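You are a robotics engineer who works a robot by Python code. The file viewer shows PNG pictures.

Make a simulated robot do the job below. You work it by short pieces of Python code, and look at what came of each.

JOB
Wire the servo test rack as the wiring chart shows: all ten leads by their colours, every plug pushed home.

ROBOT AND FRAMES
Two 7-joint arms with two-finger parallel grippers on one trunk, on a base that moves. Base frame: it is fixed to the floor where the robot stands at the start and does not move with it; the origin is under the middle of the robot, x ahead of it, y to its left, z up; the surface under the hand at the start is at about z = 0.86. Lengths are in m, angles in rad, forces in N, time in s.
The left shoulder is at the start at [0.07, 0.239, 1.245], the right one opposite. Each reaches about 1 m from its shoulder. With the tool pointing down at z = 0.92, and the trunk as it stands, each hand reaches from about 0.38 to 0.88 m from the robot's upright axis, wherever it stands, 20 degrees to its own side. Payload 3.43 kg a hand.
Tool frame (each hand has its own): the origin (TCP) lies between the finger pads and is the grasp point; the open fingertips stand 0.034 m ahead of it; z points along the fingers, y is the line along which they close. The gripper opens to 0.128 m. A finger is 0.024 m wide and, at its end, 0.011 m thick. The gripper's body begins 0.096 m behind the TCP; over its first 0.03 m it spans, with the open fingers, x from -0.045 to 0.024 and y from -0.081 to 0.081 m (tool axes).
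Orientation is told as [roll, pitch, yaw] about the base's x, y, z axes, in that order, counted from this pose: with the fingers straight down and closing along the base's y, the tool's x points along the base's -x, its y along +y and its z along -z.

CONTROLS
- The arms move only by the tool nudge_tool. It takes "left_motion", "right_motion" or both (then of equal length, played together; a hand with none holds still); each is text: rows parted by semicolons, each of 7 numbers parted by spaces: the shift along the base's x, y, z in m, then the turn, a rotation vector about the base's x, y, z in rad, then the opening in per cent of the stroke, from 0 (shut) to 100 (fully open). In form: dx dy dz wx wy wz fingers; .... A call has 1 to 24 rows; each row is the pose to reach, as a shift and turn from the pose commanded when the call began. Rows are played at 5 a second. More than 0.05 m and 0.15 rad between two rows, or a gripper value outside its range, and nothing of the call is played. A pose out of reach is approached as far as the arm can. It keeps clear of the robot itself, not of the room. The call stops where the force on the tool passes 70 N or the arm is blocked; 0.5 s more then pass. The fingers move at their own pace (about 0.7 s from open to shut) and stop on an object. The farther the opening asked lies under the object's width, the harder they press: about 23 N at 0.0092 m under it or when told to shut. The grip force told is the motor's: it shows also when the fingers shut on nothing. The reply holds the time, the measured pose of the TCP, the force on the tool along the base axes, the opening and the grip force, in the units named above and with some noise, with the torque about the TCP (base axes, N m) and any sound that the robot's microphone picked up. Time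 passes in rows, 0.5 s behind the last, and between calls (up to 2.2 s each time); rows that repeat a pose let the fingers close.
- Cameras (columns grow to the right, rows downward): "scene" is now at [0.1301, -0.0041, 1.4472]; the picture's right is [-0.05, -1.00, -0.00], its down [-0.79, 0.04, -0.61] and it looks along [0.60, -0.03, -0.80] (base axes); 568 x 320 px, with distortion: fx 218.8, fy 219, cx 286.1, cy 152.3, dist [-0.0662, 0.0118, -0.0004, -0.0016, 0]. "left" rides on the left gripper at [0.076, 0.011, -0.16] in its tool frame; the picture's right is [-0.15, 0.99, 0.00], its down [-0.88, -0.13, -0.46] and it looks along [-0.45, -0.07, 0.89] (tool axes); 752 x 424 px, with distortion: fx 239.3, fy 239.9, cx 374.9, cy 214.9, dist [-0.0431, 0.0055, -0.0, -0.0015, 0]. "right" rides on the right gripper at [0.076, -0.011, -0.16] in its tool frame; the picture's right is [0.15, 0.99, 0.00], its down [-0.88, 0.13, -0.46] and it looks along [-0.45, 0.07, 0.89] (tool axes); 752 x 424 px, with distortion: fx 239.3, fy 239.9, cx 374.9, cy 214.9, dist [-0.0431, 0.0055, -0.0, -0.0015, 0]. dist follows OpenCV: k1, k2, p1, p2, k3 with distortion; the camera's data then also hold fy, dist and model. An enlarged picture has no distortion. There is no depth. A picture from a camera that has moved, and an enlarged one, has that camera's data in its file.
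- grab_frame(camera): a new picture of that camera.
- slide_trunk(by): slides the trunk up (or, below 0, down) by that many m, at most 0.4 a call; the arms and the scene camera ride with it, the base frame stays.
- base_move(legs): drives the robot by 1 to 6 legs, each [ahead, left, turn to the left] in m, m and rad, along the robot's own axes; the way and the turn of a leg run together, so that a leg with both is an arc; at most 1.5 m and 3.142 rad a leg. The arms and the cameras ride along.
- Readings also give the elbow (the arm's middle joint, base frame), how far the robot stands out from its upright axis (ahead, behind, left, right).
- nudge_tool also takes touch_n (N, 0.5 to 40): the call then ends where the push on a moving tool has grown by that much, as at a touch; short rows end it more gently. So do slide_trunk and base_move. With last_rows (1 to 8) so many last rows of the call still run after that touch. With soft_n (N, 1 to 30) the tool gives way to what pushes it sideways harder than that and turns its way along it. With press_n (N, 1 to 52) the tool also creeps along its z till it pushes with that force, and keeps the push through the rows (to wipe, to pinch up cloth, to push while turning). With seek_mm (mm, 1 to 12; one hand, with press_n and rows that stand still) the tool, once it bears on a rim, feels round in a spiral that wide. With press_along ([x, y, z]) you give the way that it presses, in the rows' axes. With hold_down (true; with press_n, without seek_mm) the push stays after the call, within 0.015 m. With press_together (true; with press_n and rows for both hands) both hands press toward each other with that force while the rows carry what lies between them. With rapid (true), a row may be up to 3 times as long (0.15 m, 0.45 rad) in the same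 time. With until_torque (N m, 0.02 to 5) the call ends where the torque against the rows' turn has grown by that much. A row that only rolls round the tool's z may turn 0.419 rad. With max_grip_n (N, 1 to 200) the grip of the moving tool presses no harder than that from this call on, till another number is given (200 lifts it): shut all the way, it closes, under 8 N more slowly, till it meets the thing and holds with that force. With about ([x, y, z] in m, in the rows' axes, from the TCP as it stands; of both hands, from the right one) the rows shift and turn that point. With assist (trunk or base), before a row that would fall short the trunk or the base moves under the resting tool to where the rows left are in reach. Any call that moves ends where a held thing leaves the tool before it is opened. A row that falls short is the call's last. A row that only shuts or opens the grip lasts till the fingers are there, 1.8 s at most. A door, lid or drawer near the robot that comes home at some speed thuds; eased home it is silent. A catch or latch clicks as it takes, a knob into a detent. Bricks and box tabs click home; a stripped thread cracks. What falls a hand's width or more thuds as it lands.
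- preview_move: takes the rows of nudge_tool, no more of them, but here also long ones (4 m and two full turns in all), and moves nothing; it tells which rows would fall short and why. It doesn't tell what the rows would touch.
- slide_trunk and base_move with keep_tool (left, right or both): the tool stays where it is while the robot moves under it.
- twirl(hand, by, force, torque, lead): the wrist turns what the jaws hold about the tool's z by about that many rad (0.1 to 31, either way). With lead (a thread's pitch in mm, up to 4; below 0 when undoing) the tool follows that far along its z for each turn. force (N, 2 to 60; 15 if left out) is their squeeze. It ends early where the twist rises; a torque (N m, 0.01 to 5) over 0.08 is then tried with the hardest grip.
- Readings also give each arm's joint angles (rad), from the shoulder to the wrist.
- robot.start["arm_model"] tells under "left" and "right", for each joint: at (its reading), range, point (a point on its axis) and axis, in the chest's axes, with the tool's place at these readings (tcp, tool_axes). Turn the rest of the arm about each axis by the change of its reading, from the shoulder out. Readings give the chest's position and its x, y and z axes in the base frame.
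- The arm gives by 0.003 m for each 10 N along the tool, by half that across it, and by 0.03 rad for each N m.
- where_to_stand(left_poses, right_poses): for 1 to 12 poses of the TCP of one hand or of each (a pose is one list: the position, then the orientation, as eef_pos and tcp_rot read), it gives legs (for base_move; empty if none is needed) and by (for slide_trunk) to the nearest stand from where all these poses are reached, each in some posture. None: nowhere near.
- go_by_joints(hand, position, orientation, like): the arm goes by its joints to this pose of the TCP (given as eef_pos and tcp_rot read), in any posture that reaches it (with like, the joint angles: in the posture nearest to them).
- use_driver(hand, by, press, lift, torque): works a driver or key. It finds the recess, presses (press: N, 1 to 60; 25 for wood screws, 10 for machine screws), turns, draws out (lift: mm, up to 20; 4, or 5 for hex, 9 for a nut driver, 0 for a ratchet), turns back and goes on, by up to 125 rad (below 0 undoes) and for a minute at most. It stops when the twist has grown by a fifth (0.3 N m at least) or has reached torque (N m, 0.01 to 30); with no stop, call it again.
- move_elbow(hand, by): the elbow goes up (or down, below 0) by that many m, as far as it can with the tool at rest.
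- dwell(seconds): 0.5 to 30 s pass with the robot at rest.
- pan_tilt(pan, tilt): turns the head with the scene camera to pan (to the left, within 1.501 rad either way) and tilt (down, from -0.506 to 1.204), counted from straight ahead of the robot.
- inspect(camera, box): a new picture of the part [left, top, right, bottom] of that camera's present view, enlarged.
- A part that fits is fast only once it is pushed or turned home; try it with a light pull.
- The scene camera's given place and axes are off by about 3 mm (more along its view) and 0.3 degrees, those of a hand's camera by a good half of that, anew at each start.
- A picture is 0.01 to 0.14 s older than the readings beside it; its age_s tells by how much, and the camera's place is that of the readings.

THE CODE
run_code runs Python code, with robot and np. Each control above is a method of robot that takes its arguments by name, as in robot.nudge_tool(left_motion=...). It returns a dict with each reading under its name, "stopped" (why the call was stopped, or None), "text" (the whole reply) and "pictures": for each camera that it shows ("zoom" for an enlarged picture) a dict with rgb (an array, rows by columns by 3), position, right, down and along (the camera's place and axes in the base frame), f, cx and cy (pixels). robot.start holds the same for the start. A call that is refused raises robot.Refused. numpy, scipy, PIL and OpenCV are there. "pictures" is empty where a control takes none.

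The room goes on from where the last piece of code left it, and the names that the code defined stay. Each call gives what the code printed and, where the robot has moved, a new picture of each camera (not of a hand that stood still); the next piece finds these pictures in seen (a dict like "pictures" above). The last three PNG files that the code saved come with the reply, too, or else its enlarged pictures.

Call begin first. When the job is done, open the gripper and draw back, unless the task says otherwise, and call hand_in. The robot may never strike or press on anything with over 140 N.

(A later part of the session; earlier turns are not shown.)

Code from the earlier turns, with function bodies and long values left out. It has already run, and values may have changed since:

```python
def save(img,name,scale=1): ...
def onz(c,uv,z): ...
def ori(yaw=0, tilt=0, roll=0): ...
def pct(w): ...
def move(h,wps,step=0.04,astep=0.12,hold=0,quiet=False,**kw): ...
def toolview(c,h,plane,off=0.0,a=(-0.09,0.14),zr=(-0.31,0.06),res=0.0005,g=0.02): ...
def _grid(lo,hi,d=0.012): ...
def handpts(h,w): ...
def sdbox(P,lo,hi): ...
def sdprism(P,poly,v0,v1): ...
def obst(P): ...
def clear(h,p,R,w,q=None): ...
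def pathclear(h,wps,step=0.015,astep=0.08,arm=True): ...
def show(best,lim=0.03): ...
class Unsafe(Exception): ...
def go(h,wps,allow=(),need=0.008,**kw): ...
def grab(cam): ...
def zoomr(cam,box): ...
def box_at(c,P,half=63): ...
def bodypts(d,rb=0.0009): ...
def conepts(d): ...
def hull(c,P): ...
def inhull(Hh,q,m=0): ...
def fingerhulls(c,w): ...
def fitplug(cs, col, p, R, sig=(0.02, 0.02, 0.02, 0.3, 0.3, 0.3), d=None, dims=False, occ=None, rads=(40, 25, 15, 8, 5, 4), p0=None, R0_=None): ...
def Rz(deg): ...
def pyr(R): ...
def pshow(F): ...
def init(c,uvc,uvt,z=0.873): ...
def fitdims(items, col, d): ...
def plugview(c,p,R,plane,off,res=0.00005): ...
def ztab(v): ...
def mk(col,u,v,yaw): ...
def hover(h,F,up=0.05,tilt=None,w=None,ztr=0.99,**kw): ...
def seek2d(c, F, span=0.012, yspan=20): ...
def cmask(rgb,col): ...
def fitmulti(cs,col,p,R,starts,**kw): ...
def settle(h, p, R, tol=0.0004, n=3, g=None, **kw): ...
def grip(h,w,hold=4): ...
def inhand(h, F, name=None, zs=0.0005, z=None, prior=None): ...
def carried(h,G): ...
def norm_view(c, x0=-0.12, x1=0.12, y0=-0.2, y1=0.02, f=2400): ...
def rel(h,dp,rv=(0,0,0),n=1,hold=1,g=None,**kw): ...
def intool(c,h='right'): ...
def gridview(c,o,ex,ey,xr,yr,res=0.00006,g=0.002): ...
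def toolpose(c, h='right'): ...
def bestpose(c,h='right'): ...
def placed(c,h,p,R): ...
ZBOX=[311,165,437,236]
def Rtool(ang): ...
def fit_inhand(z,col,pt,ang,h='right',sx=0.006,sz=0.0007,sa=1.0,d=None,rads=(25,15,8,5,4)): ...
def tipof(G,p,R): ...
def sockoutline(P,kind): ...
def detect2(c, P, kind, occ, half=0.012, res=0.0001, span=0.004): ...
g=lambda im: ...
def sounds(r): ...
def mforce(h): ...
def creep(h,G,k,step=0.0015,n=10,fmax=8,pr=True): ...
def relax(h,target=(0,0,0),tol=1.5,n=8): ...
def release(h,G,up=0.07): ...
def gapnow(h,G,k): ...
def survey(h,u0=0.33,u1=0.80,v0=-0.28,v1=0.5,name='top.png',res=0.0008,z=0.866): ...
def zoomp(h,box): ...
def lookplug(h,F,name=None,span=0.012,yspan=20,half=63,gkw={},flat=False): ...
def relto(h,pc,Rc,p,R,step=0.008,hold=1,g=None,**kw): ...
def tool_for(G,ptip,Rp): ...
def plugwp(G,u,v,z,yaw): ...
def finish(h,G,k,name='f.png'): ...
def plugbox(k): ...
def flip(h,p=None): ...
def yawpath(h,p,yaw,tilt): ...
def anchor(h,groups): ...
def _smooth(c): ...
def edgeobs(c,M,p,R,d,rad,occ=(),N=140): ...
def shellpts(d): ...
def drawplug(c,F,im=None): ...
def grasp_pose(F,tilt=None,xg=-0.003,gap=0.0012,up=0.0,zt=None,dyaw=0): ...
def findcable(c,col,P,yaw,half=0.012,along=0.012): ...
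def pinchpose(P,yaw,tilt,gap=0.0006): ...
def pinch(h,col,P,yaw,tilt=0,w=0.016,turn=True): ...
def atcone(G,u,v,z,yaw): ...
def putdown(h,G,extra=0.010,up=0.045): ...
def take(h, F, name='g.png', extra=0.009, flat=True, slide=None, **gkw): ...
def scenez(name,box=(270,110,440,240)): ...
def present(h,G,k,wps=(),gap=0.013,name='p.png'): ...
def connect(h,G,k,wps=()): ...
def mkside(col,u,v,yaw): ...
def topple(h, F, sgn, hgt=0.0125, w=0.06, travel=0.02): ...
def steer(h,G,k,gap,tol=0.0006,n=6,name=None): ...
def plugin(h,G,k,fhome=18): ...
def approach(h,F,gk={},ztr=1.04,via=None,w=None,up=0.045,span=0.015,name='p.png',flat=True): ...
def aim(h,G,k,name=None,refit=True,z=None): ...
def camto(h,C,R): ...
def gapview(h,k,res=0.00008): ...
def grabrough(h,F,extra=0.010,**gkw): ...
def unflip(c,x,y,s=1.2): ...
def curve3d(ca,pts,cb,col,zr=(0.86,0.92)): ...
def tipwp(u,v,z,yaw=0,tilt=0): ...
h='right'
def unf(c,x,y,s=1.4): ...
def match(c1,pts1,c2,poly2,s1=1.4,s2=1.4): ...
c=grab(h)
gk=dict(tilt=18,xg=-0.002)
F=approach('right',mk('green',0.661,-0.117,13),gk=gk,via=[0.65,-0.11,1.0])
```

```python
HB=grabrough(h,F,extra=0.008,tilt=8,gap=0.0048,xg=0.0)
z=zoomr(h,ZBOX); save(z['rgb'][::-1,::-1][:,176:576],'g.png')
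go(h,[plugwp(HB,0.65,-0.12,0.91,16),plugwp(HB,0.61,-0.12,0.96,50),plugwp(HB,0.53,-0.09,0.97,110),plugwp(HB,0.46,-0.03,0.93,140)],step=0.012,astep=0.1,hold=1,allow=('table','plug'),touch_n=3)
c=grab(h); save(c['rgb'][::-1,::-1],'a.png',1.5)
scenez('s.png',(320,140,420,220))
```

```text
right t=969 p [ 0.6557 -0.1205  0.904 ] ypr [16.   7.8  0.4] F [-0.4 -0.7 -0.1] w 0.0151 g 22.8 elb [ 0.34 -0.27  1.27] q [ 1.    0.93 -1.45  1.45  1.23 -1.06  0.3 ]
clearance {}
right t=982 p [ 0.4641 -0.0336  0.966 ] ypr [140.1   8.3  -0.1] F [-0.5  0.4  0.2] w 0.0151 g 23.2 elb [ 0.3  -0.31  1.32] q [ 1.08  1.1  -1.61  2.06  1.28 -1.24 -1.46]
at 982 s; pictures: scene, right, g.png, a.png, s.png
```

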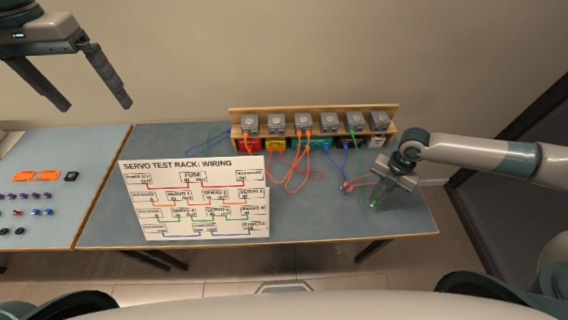

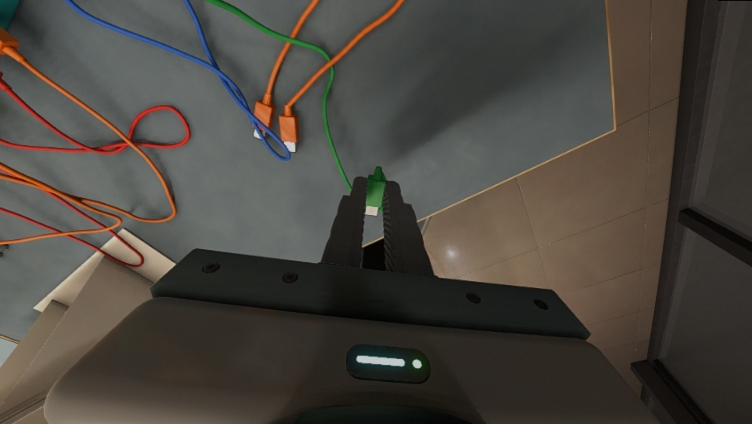

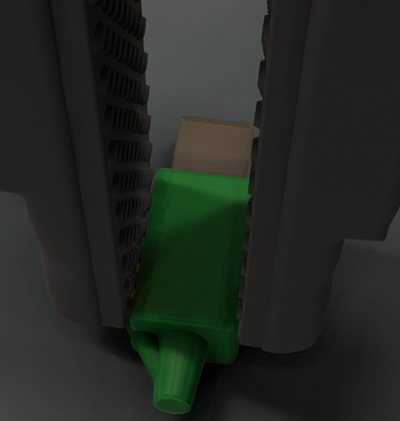

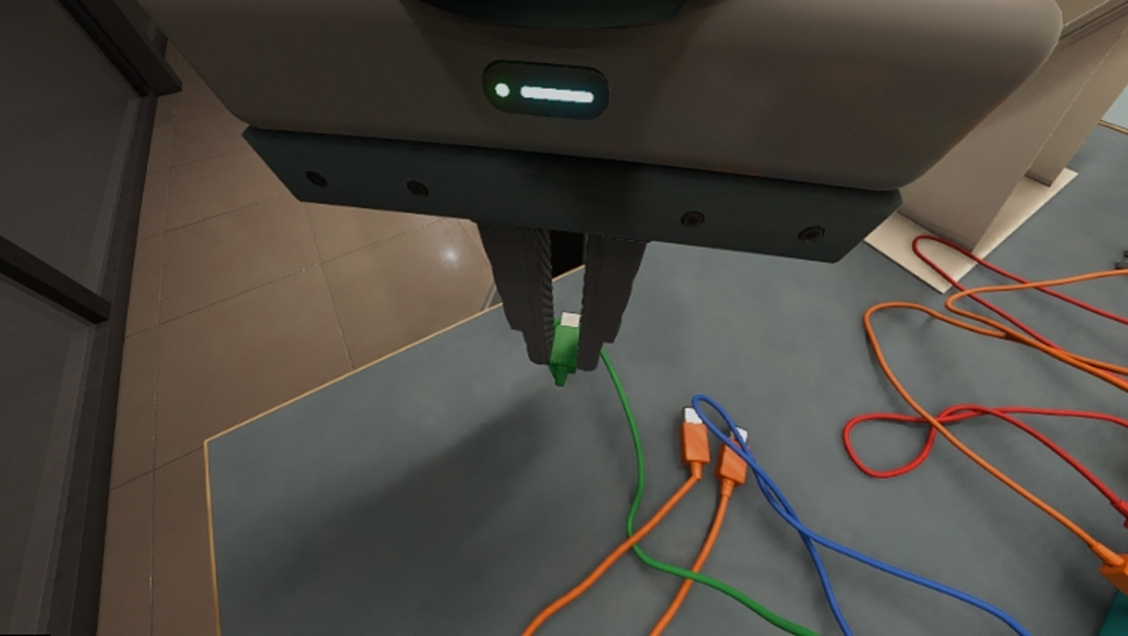

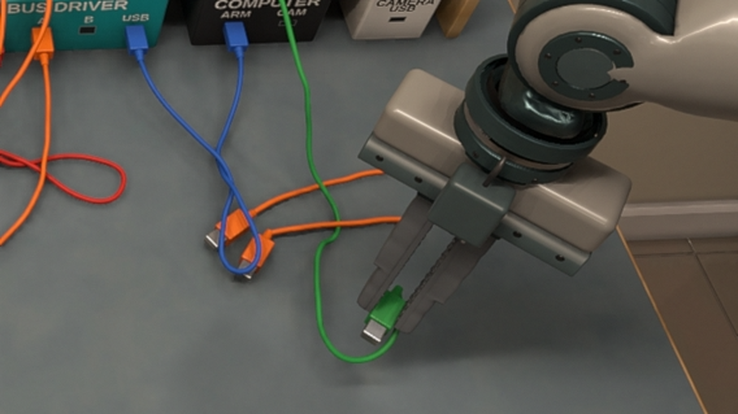

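```python
go(h,[plugwp(HB,0.42,0.03,0.925,135),plugwp(HB,0.41,0.10,0.90,115),plugwp(HB,0.41,0.115,0.88,110)],step=0.01,astep=0.1,hold=1,allow=('table','plug'),touch_n=3)
c=grab(h); save(c['rgb'][::-1,::-1],'a.png',1.5)
scenez('s.png',(300,150,400,230))
```

```text
clearance {}
right t=990 p [0.4113 0.1115 0.9144] ypr [110.    8.1  -0.1] F [ 0.7  0.8 -0.6] w 0.0151 g 23.1 elb [ 0.34 -0.24  1.23] q [ 0.87  0.84 -1.59  2.18  0.94 -1.29 -0.52]
at 990 s; pictures: scene, right, a.png, s.png
```

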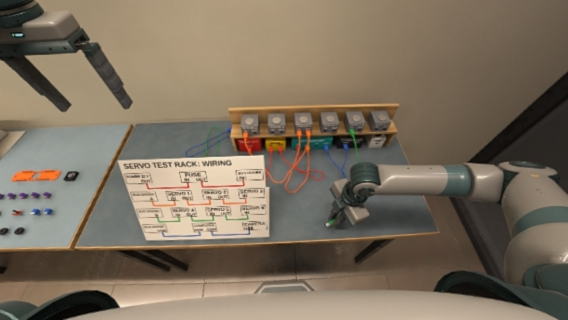

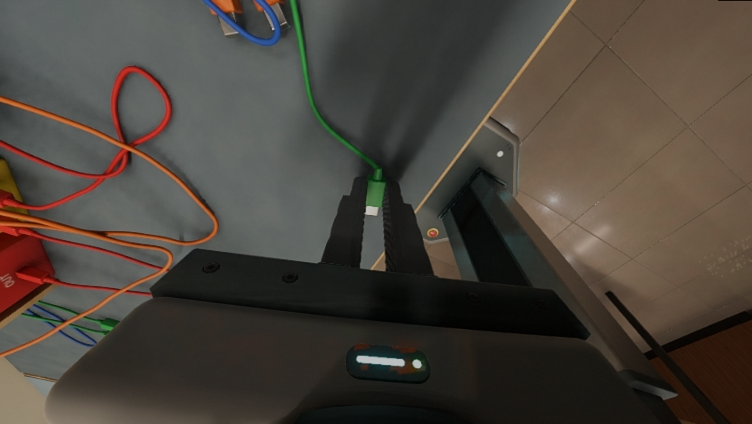

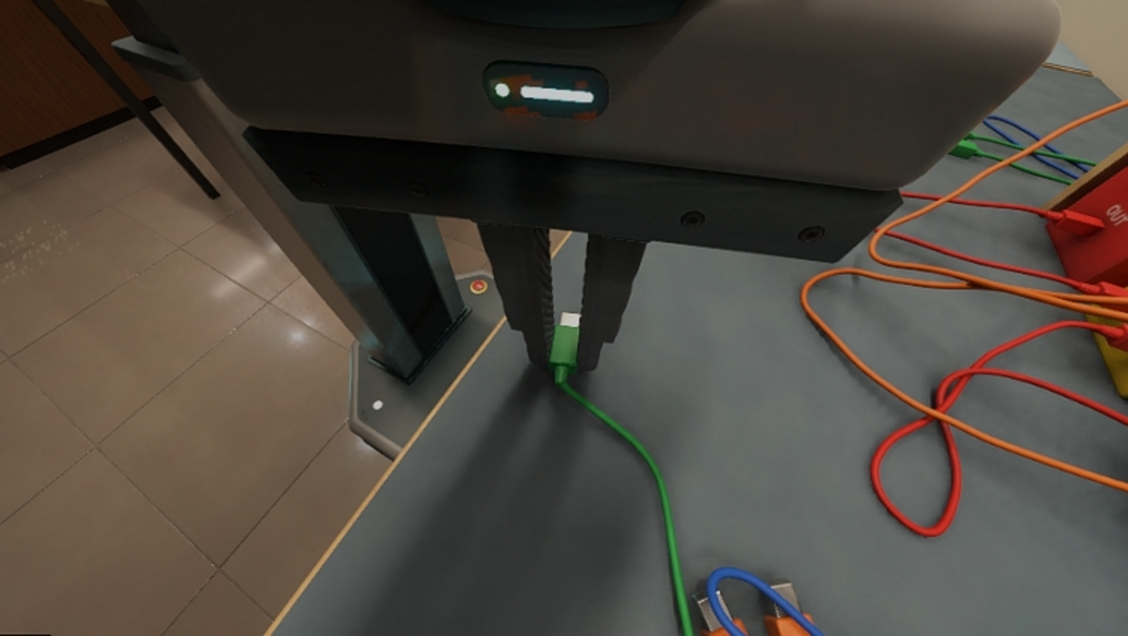

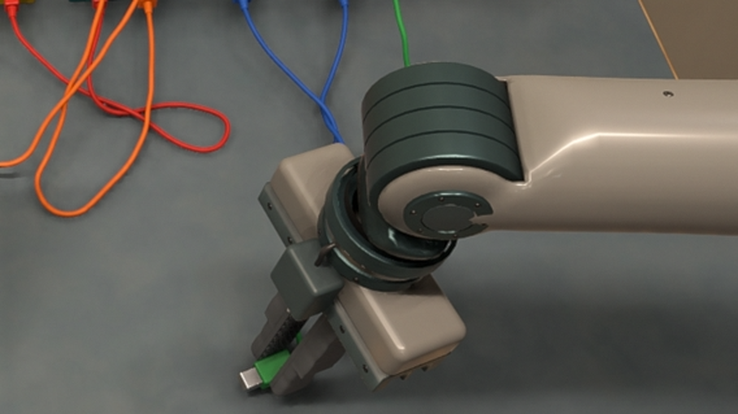

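```python
go(h,[plugwp(HB,0.405,0.10,0.877,135)],step=0.01,astep=0.1,hold=1,allow=('table','plug'))
FBt=putdown(h,HB,up=0.04)
go(h,[tipwp(0.47,0.03,0.97,80,0),tipwp(0.55,-0.03,0.99,20,0)+(100,),tipwp(0.58,-0.04,1.0,0,0)],hold=1)
c=grab(h)
_=survey('right',0.35,0.72,-0.27,0.17,name='top.png',res=0.0004)
z=zoomp(h,box_at(c,[0.555,0.01,0.87],63)); save(z['rgb'][::-1,::-1],'a.png',1.4)
```

```text
clearance {'finger/table': 17}
right t=991 p [0.4095 0.0951 0.9146] ypr [135.    8.    0.1] F [0.4 0.7 0.7] w 0.0151 g 22.7 elb [ 0.35 -0.25  1.24] q [ 0.95  0.85 -1.67  2.16  1.02 -1.27 -0.97]
STOPPED stopped in row 8 (right hand): the force on the tool changed by as much as was asked; the commanded pose now lies on the row's line, as far along as the tool got
clearance {}
right t=1001 p [ 0.5809 -0.0382  1.0324] ypr [-0.3 -0.   0. ] F [ 0.1 -1.5  0.3] w 0.1279 g 0.2 elb [ 0.34 -0.28  1.29] q [ 1.03  0.97 -1.26  1.89  1.24 -1.53  0.9 ]
at 1001 s; pictures: scene, right, top.png, a.png
```

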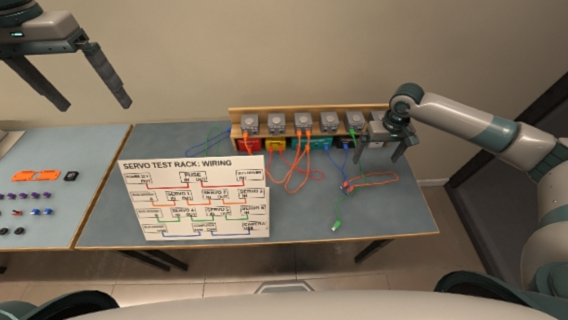

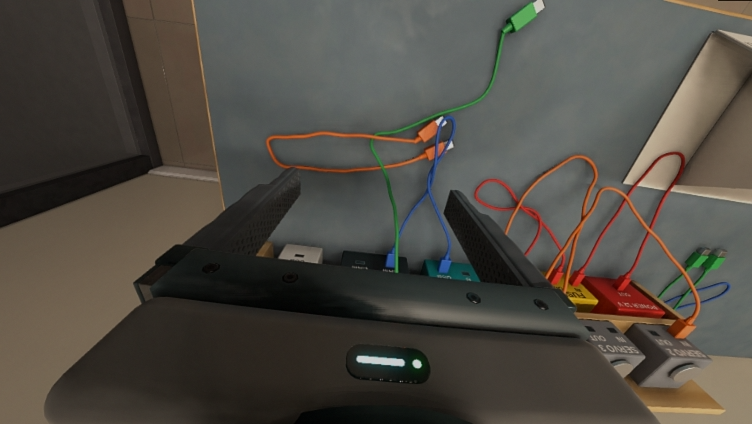

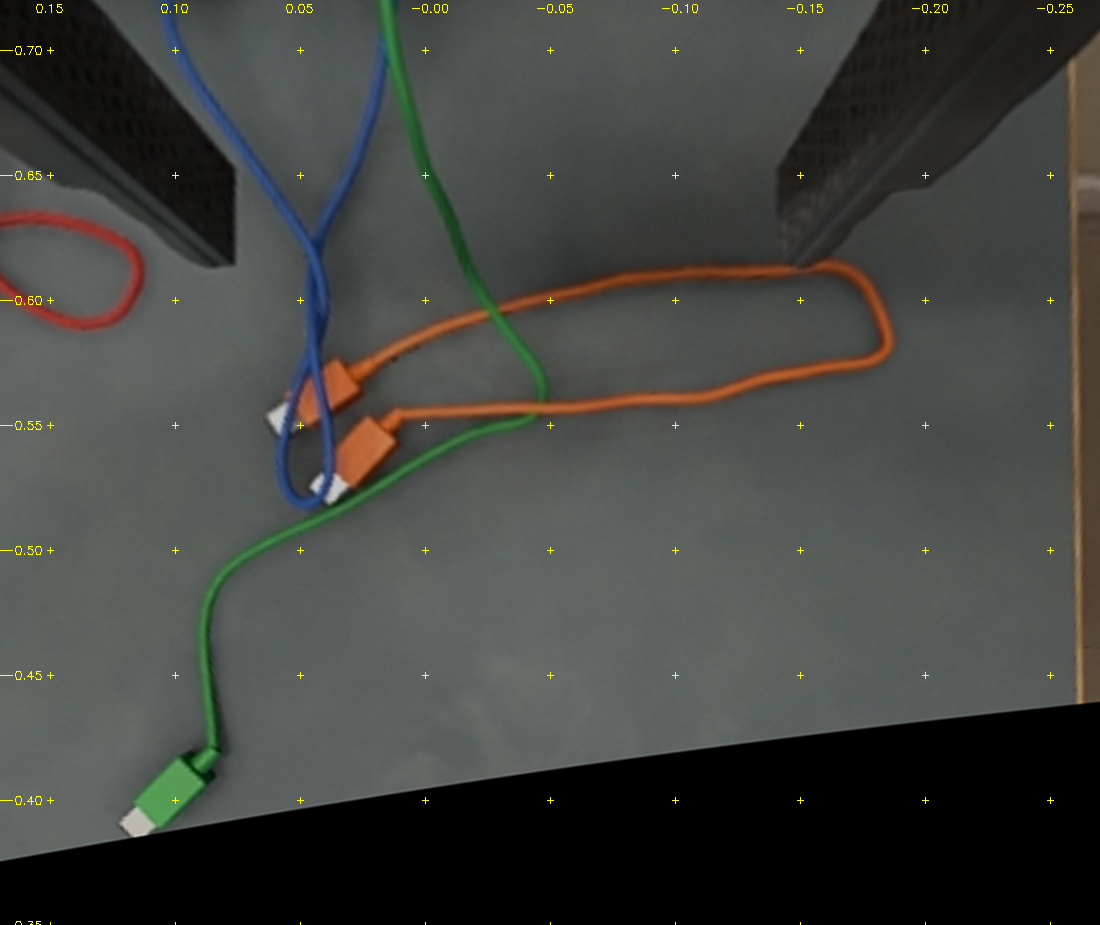

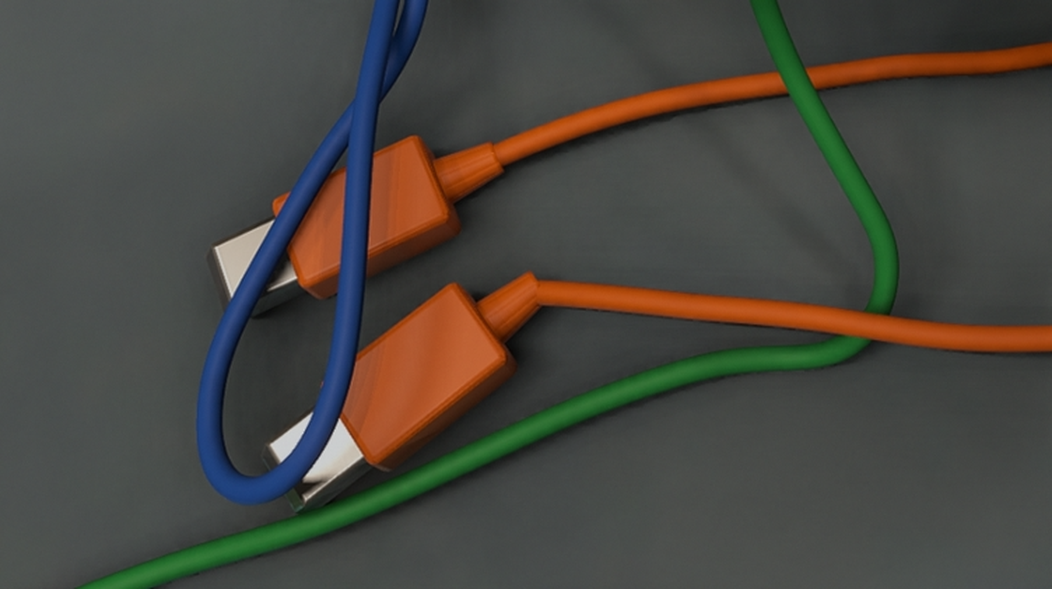

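```python
p,R=pinchpose([0.597,-0.180],25,0)
go(h,[(p+[0,0,0.08],R,pct(0.018)),(p+[0,0,0.04],R)],hold=1,allow=('table',))
pinch(h,'orange',[0.597,-0.180],25,w=0.018)
```

```text
clearance {}
right t=1003 p [ 0.5944 -0.1789  0.9375] ypr [25.2 -0.  -0.1] F [-0.1 -0.3 -0.9] w 0.0177 g 0.1 elb [ 0.3  -0.31  1.29] q [ 0.93  1.07 -1.31  1.56  1.27 -1.26  0.07]
cable off -1.5 mm, turn -3.4, rows 121/121, width 4.5
F [ 0.3 -0.4  1.5] tip above table -3.2
right t=1008 p [ 0.5994 -0.184   0.8933] ypr [21.7  0.2 -0.1] F [-0.2  0.9  2.9] w 0.0033 g 23.5 elb [ 0.3  -0.3   1.27] q [ 0.88  1.02 -1.31  1.45  1.25 -1.19  0.08]
at 1008 s; pictures: scene, right, 1184_zoom.png
```

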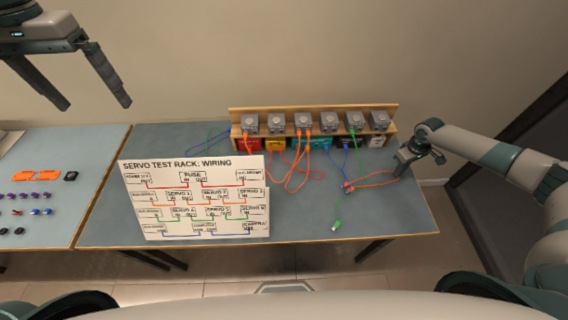

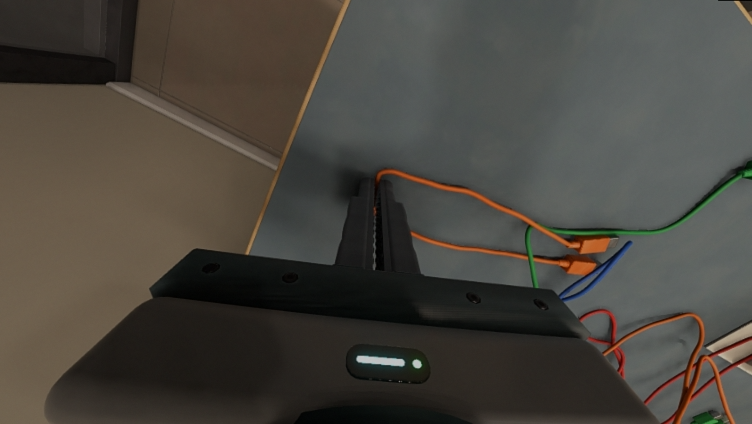

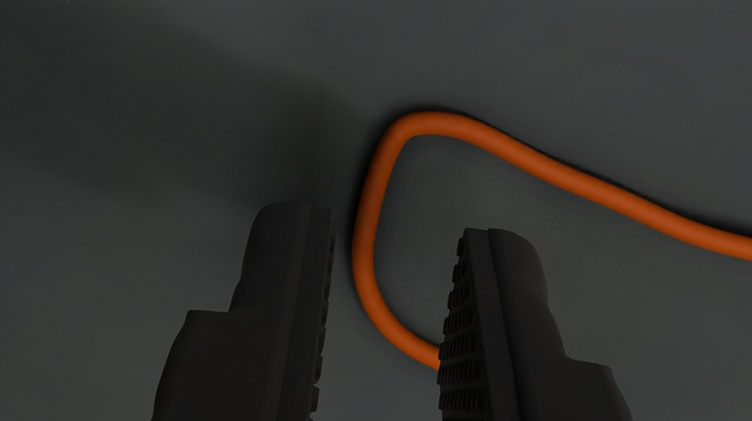

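```python
rel(h,[0,0,0.01],n=2,hold=0)
go(h,[tipwp(0.595,-0.22,0.905,15,0),tipwp(0.585,-0.27,0.93,5,0),tipwp(0.575,-0.31,0.945,0,0)],step=0.01,astep=0.1,hold=1,allow=('table','plug'),touch_n=2.5)
scenez('s.png',(320,150,430,230))
```

```text
clearance {'finger/table': 17}
right t=1015 p [ 0.5745 -0.3111  0.9796] ypr [ 0.1 -0.2  0.1] F [ 0.6 -0.3 -0.2] w 0.0033 g 23.0 elb [ 0.25 -0.34  1.32] q [ 0.92  1.23 -1.23  1.42  1.4  -1.27  0.19]
at 1016 s; pictures: scene, right, s.png
```

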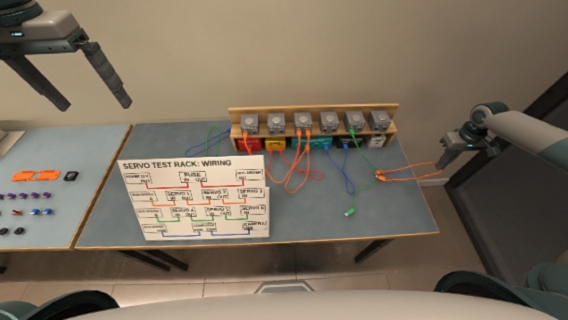

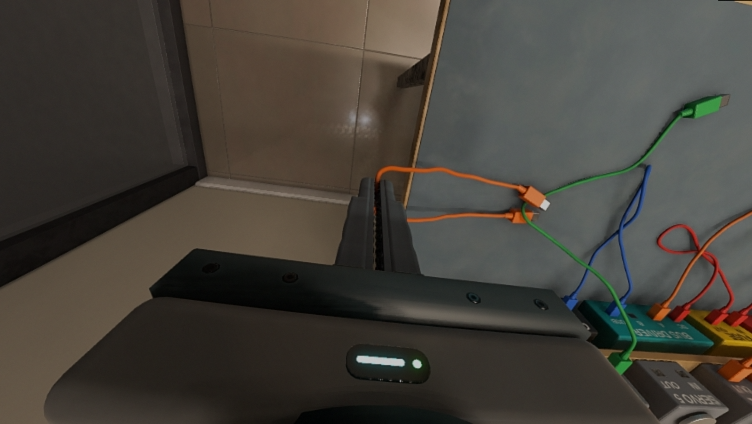

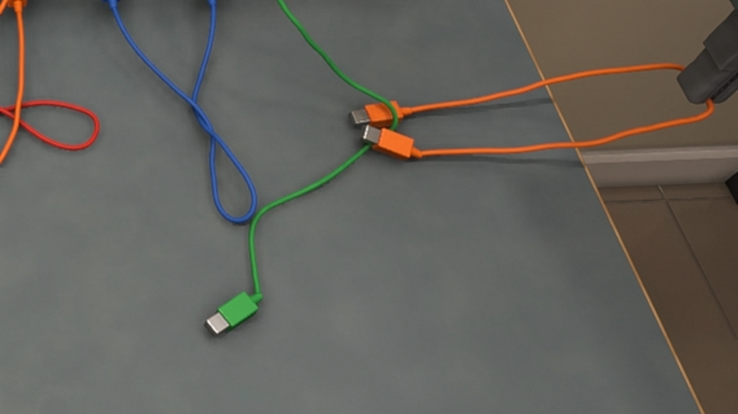

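```python
go(h,[tipwp(0.55,-0.345,0.965,-10,0),tipwp(0.49,-0.34,0.98,-25,0)],step=0.01,astep=0.1,hold=1,allow=('table','plug'),touch_n=2.5)
scenez('s.png',(320,150,430,230))
```

```text
clearance {}
right t=1020 p [ 0.4883 -0.3381  1.0175] ypr [-25.   -0.   -0.2] F [-1.4  0.3 -0.5] w 0.0033 g 23.1 elb [ 0.17 -0.37  1.38] q [ 0.84  1.46 -1.21  1.65  1.46 -1.21  0.64]
at 1020 s; pictures: scene, right, s.png
```

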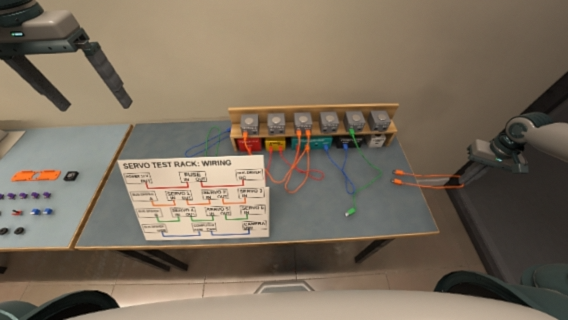

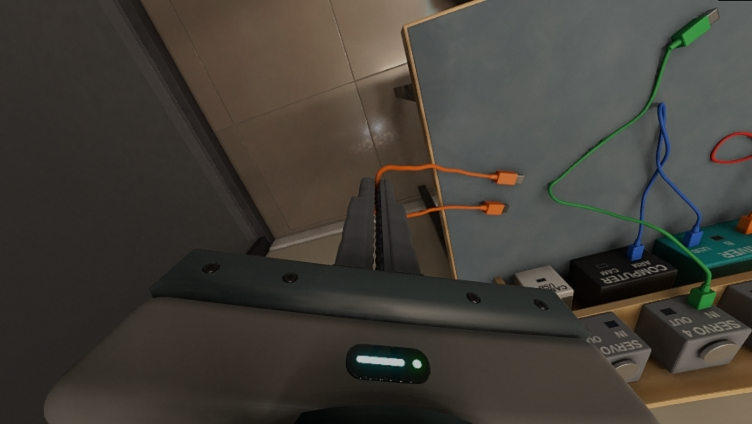

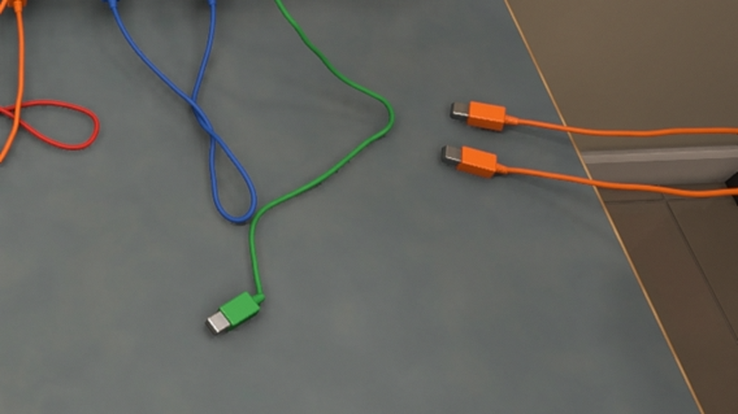

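```python
go(h,[tipwp(0.42,-0.28,0.97,-50,0),tipwp(0.39,-0.22,0.93,-70,0),tipwp(0.385,-0.20,0.875,-75,0)],step=0.012,astep=0.1,hold=1,allow=('table','plug'),touch_n=2.5)
scenez('s.png',(320,150,440,240))
```

```text
clearance {'finger/table': 15}
right t=1030 p [ 0.3853 -0.2016  0.9076] ypr [-75.2  -0.1  -0.2] F [ 0.2  0.2 -0.6] w 0.003 g 23.2 elb [ 0.17 -0.37  1.35] q [ 0.65  1.42 -1.41  2.01  1.06 -0.97  2.07]
at 1030 s; pictures: scene, right, s.png
```

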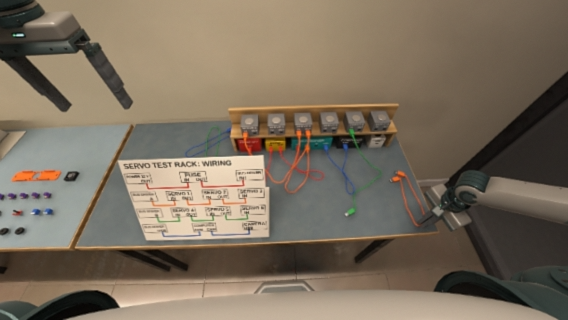

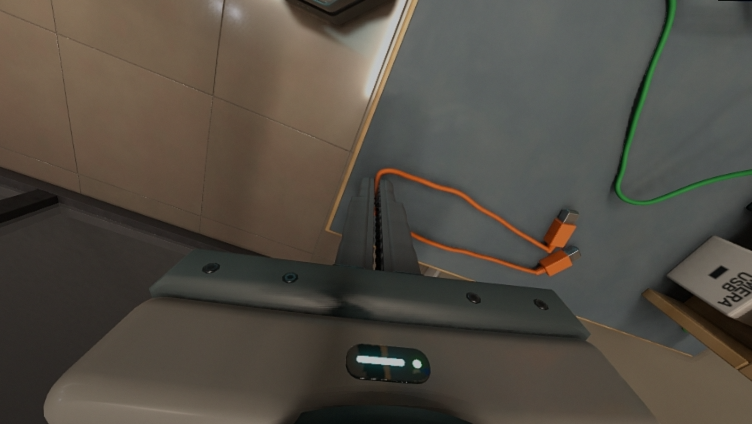

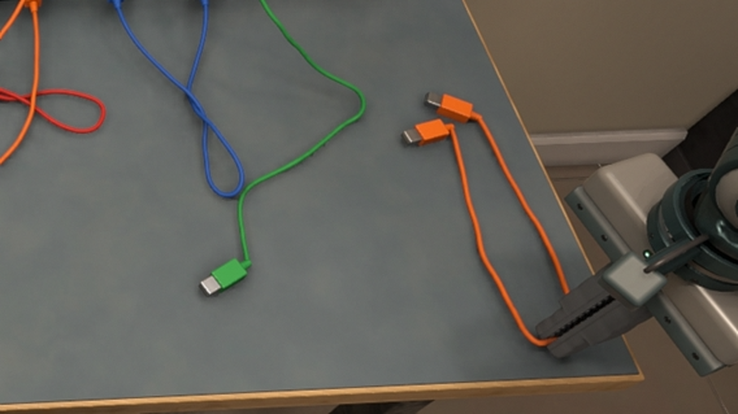

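```python
go(h,[tipwp(0.395,-0.165,0.866,-75,0)],step=0.012,astep=0.1,hold=1,allow=('table','plug'),touch_n=2.5)
move(h,[(None,None,pct(0.016))],hold=4,quiet=True); rel(h,[0,0,0.06],n=4,hold=0)
s=grab('scene'); P=onz(s,[350.5,211],0.867); print(P)
gk=dict(tilt=18)
F=approach('right',mk('green',P[0],P[1],122),gk=gk,via=[0.44,0.03,0.99],span=0.02)
```

```text
clearance {'finger/table': 6}
right t=1032 p [ 0.3966 -0.1652  0.9007] ypr [-75.1   0.1   0.2] F [0.2 0.4 0.2] w 0.003 g 23.4 elb [ 0.19 -0.36  1.33] q [ 0.64  1.35 -1.4   2.04  1.   -1.03  2.16]
[0.45846655 0.04235021 0.867     ]
clearance {}
right t=1042 p [0.4637 0.0327 0.9464] ypr [122.   18.1   0. ] F [-0.5  0.1 -0.1] w 0.0271 g 0.1 elb [ 0.32 -0.29  1.29] q [ 1.03  1.02 -1.6   2.    1.4  -1.12 -1.18]
green p [0.4504 0.0397 0.8673] yaw/up/roll [117.5  -0.1  -0.2] n 127 inl 112 rms 0.62
at 1042 s; pictures: scene, right, p.png
```

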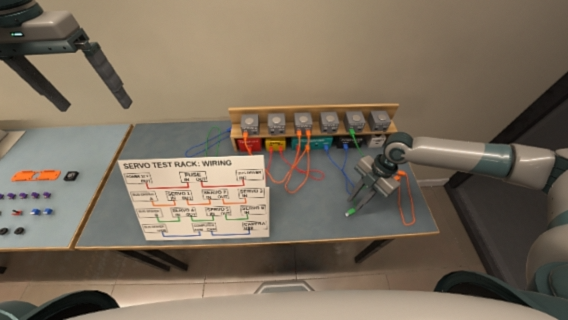

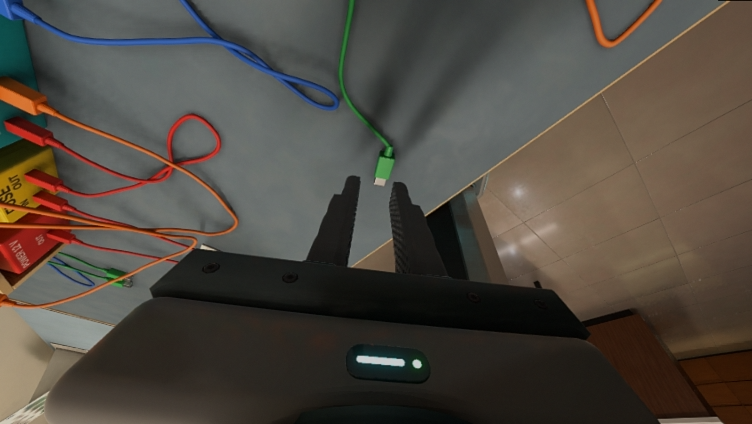

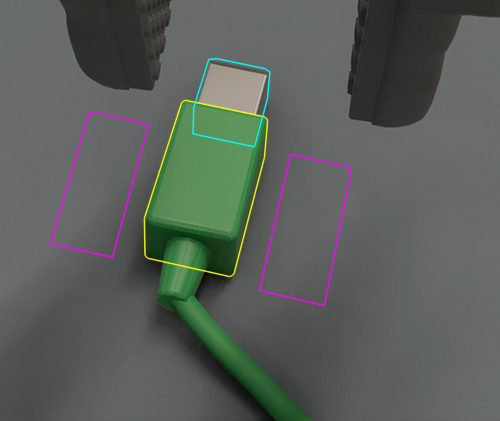

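```python
H=take('right',F,**gk)
if H['ok']:
    connect('right',H,'B',[(0.45,0.05,0.93,115),(0.50,0.10,0.97,75),(0.58,0.13,0.97,30),(0.66,0.13,0.93,5)])
```

```text
clearance {'finger/table': 2}
green p [0.4492 0.0401 0.8671] yaw/up/roll [117.6  -0.1   0.1] n 127 inl 125 rms 0.46
F at table [-0.5 -0.6  0.1] width 0.015 grip 22.8 tip off aim mm [ 0.9 -1.6  0.8]
in hand mm [-3.9  0.  35.1] ang 17.9 shift [-1. -0.] nf/nr 53 27 rms 0.19
clearance {'finger/plugUSB': 13, 'finger/plugA': 14, 'finger/table': 15}
right t=1055 p [0.6922 0.1342 0.9208] ypr [-0.3 18.1  0.1] F [-1.  -0.4 -0.5] w 0.015 g 22.9 elb [ 0.42 -0.14  1.19] q [ 0.92  0.53 -1.32  1.59  0.74 -1.31  1.07]
in hand mm [-3.9  0.  35.1] ang 17.9 shift [-0. -0.] nf/nr 53 27 rms 0.41
B gap 12.8  dv 0.1  dz 1.0 mm score 0.69 sock-model [-0.3  1.4] plug ypr [-0.3  0.3  0. ] F [-1.  -0.4 -0.5]
B gap 6.1  dv -0.4  dz -1.3 mm score 0.39 sock-model [1.5 1.1] plug ypr [-0.2  0.3  0.1] F [ 0.5  0.2 -0.2]
B gap 6.6  dv 0.9  dz -2.3 mm score 0.47 sock-model [0.2 0.3] plug ypr [-0.3  0.3  0. ] F [ 0.2 -0.2  0. ]
B gap 5.4  dv 0.8  dz 0.5 mm score 0.52 sock-model [0.6 0.9] plug ypr [-0.3  0.3  0. ] F [ 1.3 -0.5  0.3]
B gap 5.5  dv 0.1  dz 0.8 mm score 0.43 sock-model [1.2 1.3] plug ypr [-0.2  0.3  0. ] F [-0.2  0.   0.3]
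B gap 5.0  dv -0.0  dz 0.2 mm score 0.41 sock-model [1.8 1.7] plug ypr [-0.2  0.4  0.1] F [ 0.2 -1.1  1. ]
gap:F  3.3:-0,-1,0 | 2.4:-0,-0,0 | 0.7:-0,-1,-0 | -1.6:-1,-0,0 | -3.5:-3,1,0 | -5.1:-3,-0,0 | -6.5:-6,1,2 | -7.0:-8,-1,1
gap:F  -8.2:-11,-0,1 | -10.0:-8,-1,3 | -12.6:-10,-0,1 | -12.6:-15,-2,3 | -12.7:-19,-1,4
gap:F  -12.6:1,-1,2 | -12.3:5,-0,-1
gap:F  -12.3:-2,1,1 | -12.3:-7,0,4 | -11.8:-16,-1,5
relaxed [ 0.8 -0.7  0.5]
right t=1085 p [0.6962 0.1351 0.9883] ypr [-0.2 17.9 -0.1] F [-0.3 -0.   0. ] w 0.0232 g 0.1 elb [ 0.43 -0.15  1.22] q [ 1.    0.56 -1.27  1.68  0.81 -1.44  1.07]
green p [0.7335 0.1354 0.8885] yaw/up/roll [-0.1  0.7 -2.1] n 127 inl 125 rms 0.37
at 1085 s; pictures: scene, right, g.png, p.png, f.png
```

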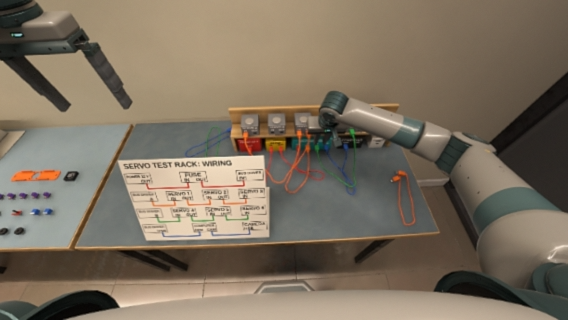

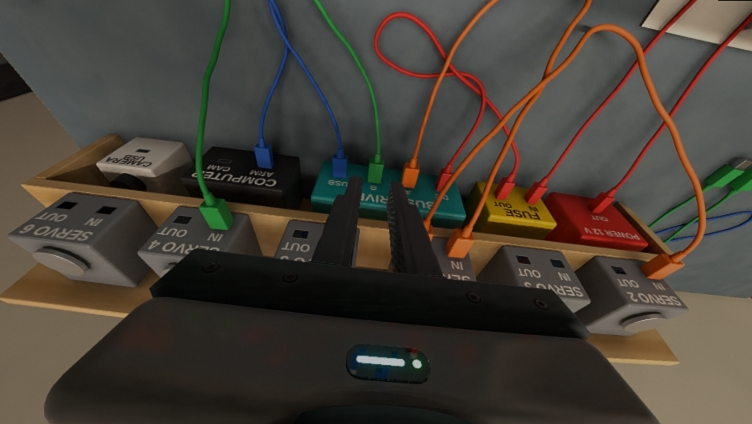

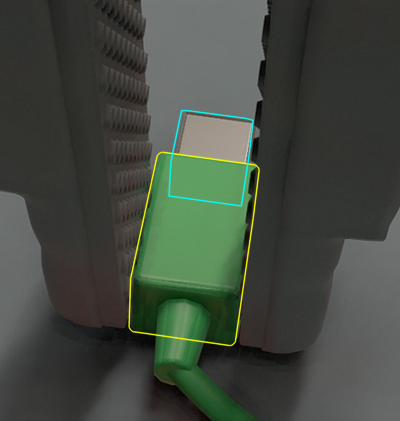

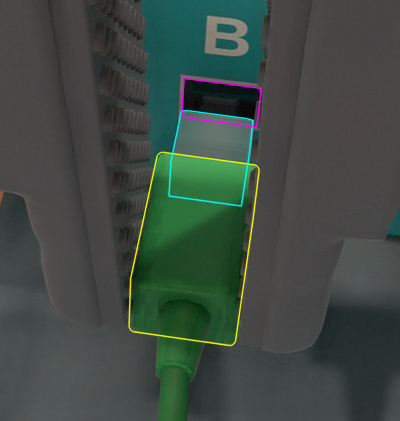

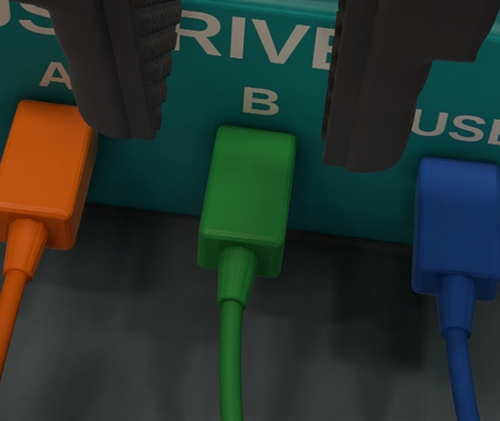

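```python
go(h,[([0.66,0.12,1.04],ori(0,10)),tipwp(0.58,-0.02,1.04,0,0)+(100,)],hold=1,allow=('plug',))
_=survey('right',0.35,0.76,-0.28,0.36,name='top.png',res=0.0006)
scenez('s.png',(250,120,440,240))
```

```text
clearance {'finger/plug1o': 16}
right t=1088 p [ 0.5818 -0.0214  1.0768] ypr [-0.1  0.3  0.3] F [-1.1  0.2  0.3] w 0.1282 g 0.1 elb [ 0.35 -0.28  1.3 ] q [ 1.05  0.95 -1.16  1.95  1.28 -1.65  0.94]
at 1087 s; pictures: scene, right, top.png, s.png
```

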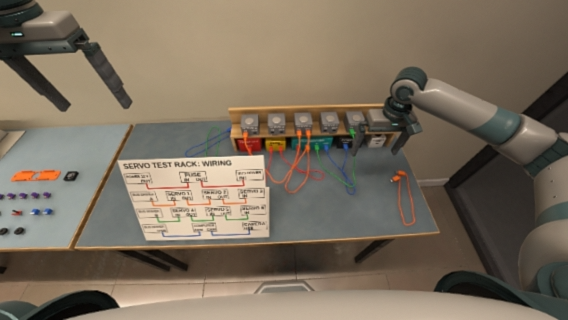

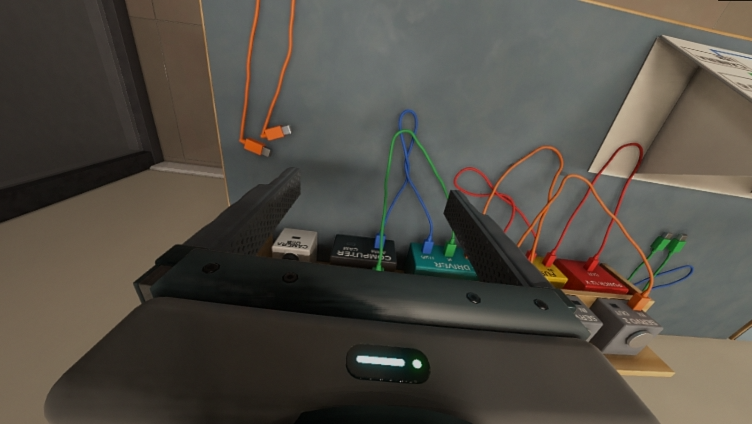

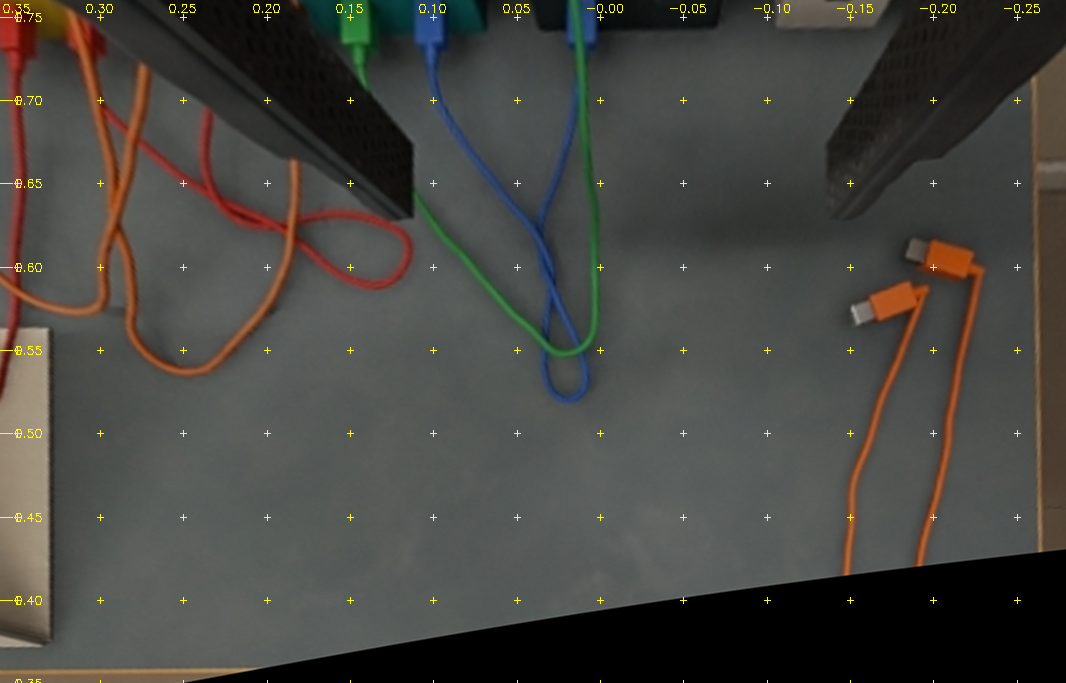

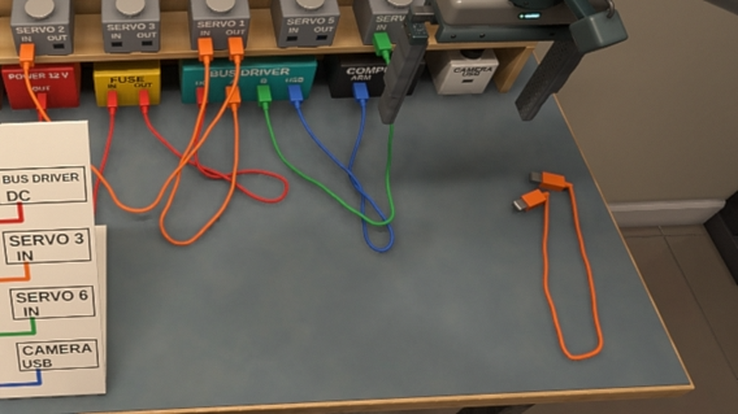

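```python
gk=dict(tilt=8)
F=approach('right',mk('orange',0.579,-0.174,108),gk=gk,via=[0.57,-0.16,1.0],span=0.015)
```

```text
clearance {}
right t=1093 p [ 0.5809 -0.1806  0.9426] ypr [107.7   7.8  -0.2] F [ 0.3 -0.4 -0.4] w 0.0274 g 0.1 elb [ 0.29 -0.31  1.29] q [ 0.9   1.1  -1.27  1.52  1.43 -1.24 -1.5 ]
orange p [ 0.5789 -0.173   0.8684] yaw/up/roll [110.8  -0.    0. ] n 114 inl 112 rms 0.39
at 1093 s; pictures: scene, right, p.png
```

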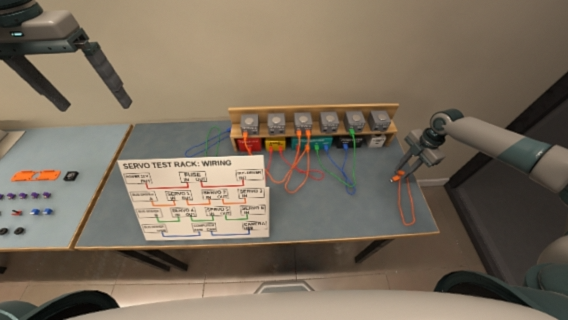

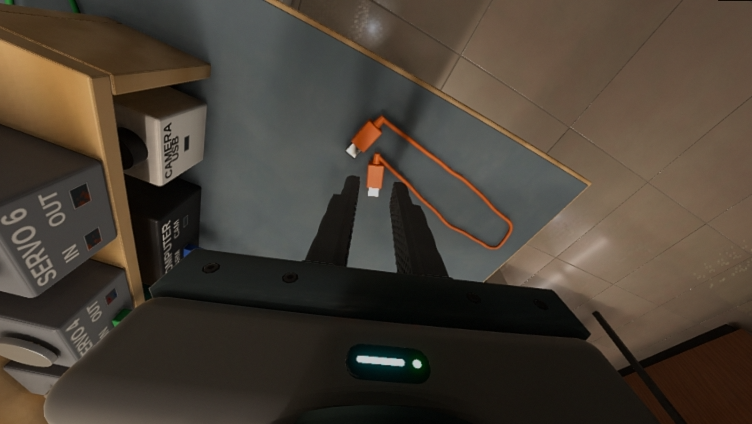

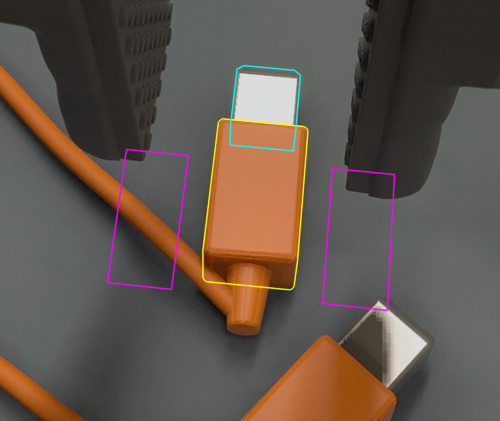

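```python
H1=grabrough(h,F,extra=0.008,tilt=8,gap=0.005,xg=0.002)
z=zoomr(h,ZBOX); save(z['rgb'][::-1,::-1][:,176:576],'g.png')
go(h,[plugwp(H1,0.575,-0.165,0.90,110),plugwp(H1,0.50,-0.06,0.92,115),plugwp(H1,0.44,0.05,0.91,100),plugwp(H1,0.42,0.19,0.88,90)],step=0.015,astep=0.1,hold=1,allow=('table','plug'))
scenez('s.png',(250,140,440,250))
```

```text
right t=1096 p [ 0.5796 -0.1727  0.9025] ypr [110.9   8.    0.1] F [ 0.5  0.4 -0.6] w 0.0151 g 23.3 elb [ 0.3  -0.3   1.28] q [ 0.86  1.05 -1.3   1.45  1.41 -1.18 -1.57]
clearance {'finger/table': 17}
right t=1104 p [0.4199 0.1894 0.9143] ypr [90.4  8.3 -0.1] F [ 0.1 -0.2  0.2] w 0.0151 g 23.1 elb [ 0.35 -0.18  1.15] q [ 0.71  0.64 -1.39  2.15  0.83 -1.49 -0.14]
at 1105 s; pictures: scene, right, g.png, s.png
```

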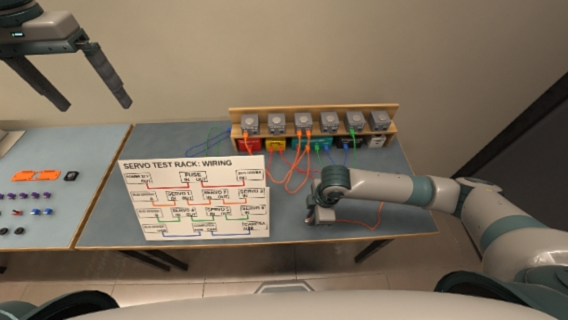

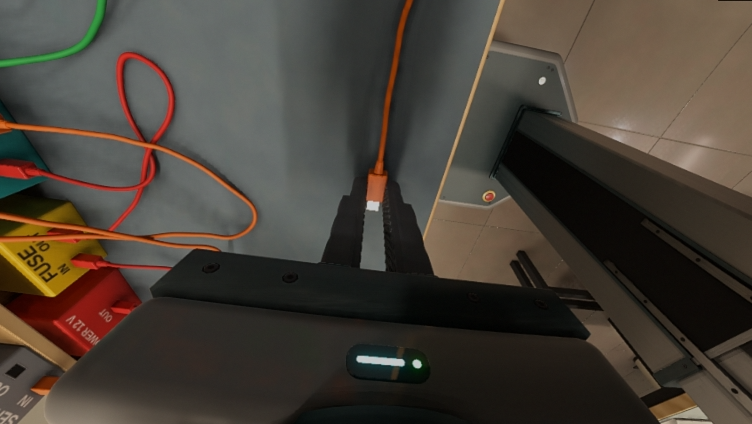

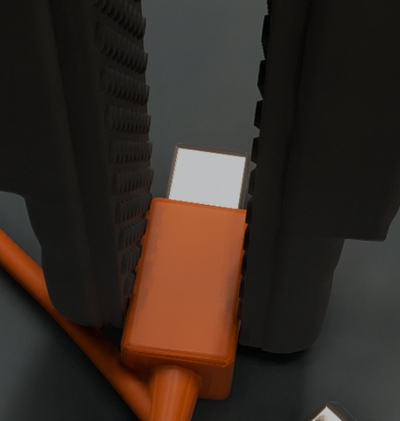

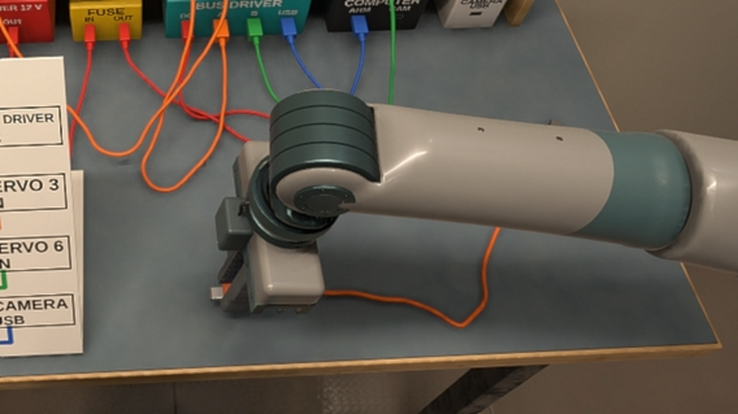

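```python
go(h,[plugwp(H1,0.45,0.22,0.876,85)],step=0.015,astep=0.1,hold=1,allow=('table','plug'))
F1=putdown(h,H1,up=0.04); print(F1['p'])
go(h,[tipwp(0.47,0.12,0.98,60,0),tipwp(0.54,-0.02,1.04,0,0)+(100,)],hold=1)
_=survey('right',0.35,0.70,-0.28,0.36,name='top.png',res=0.0006)
```

```text
clearance {'finger/table': 14}
right t=1106 p [0.4511 0.2195 0.9098] ypr [85.1  7.4 -0.2] F [ 1.1 -0.5 -0.4] w 0.0151 g 23.5 elb [ 0.36 -0.14  1.14] q [ 0.74  0.55 -1.36  2.05  0.83 -1.52 -0.08]
STOPPED stopped in row 7 (right hand): the force on the tool changed by as much as was asked; the commanded pose now lies on the row's line, as far along as the tool got
[0.45208513 0.22146369 0.86639268]
clearance {}
right t=1113 p [ 0.5417 -0.0225  1.0739] ypr [ 0.  -0.1  0.1] F [-0.3 -1.4  0.2] w 0.1278 g 0.0 elb [ 0.32 -0.27  1.25] q [ 0.81  0.93 -0.87  2.06  1.21 -1.8   0.94]
at 1113 s; pictures: scene, right, top.png
```

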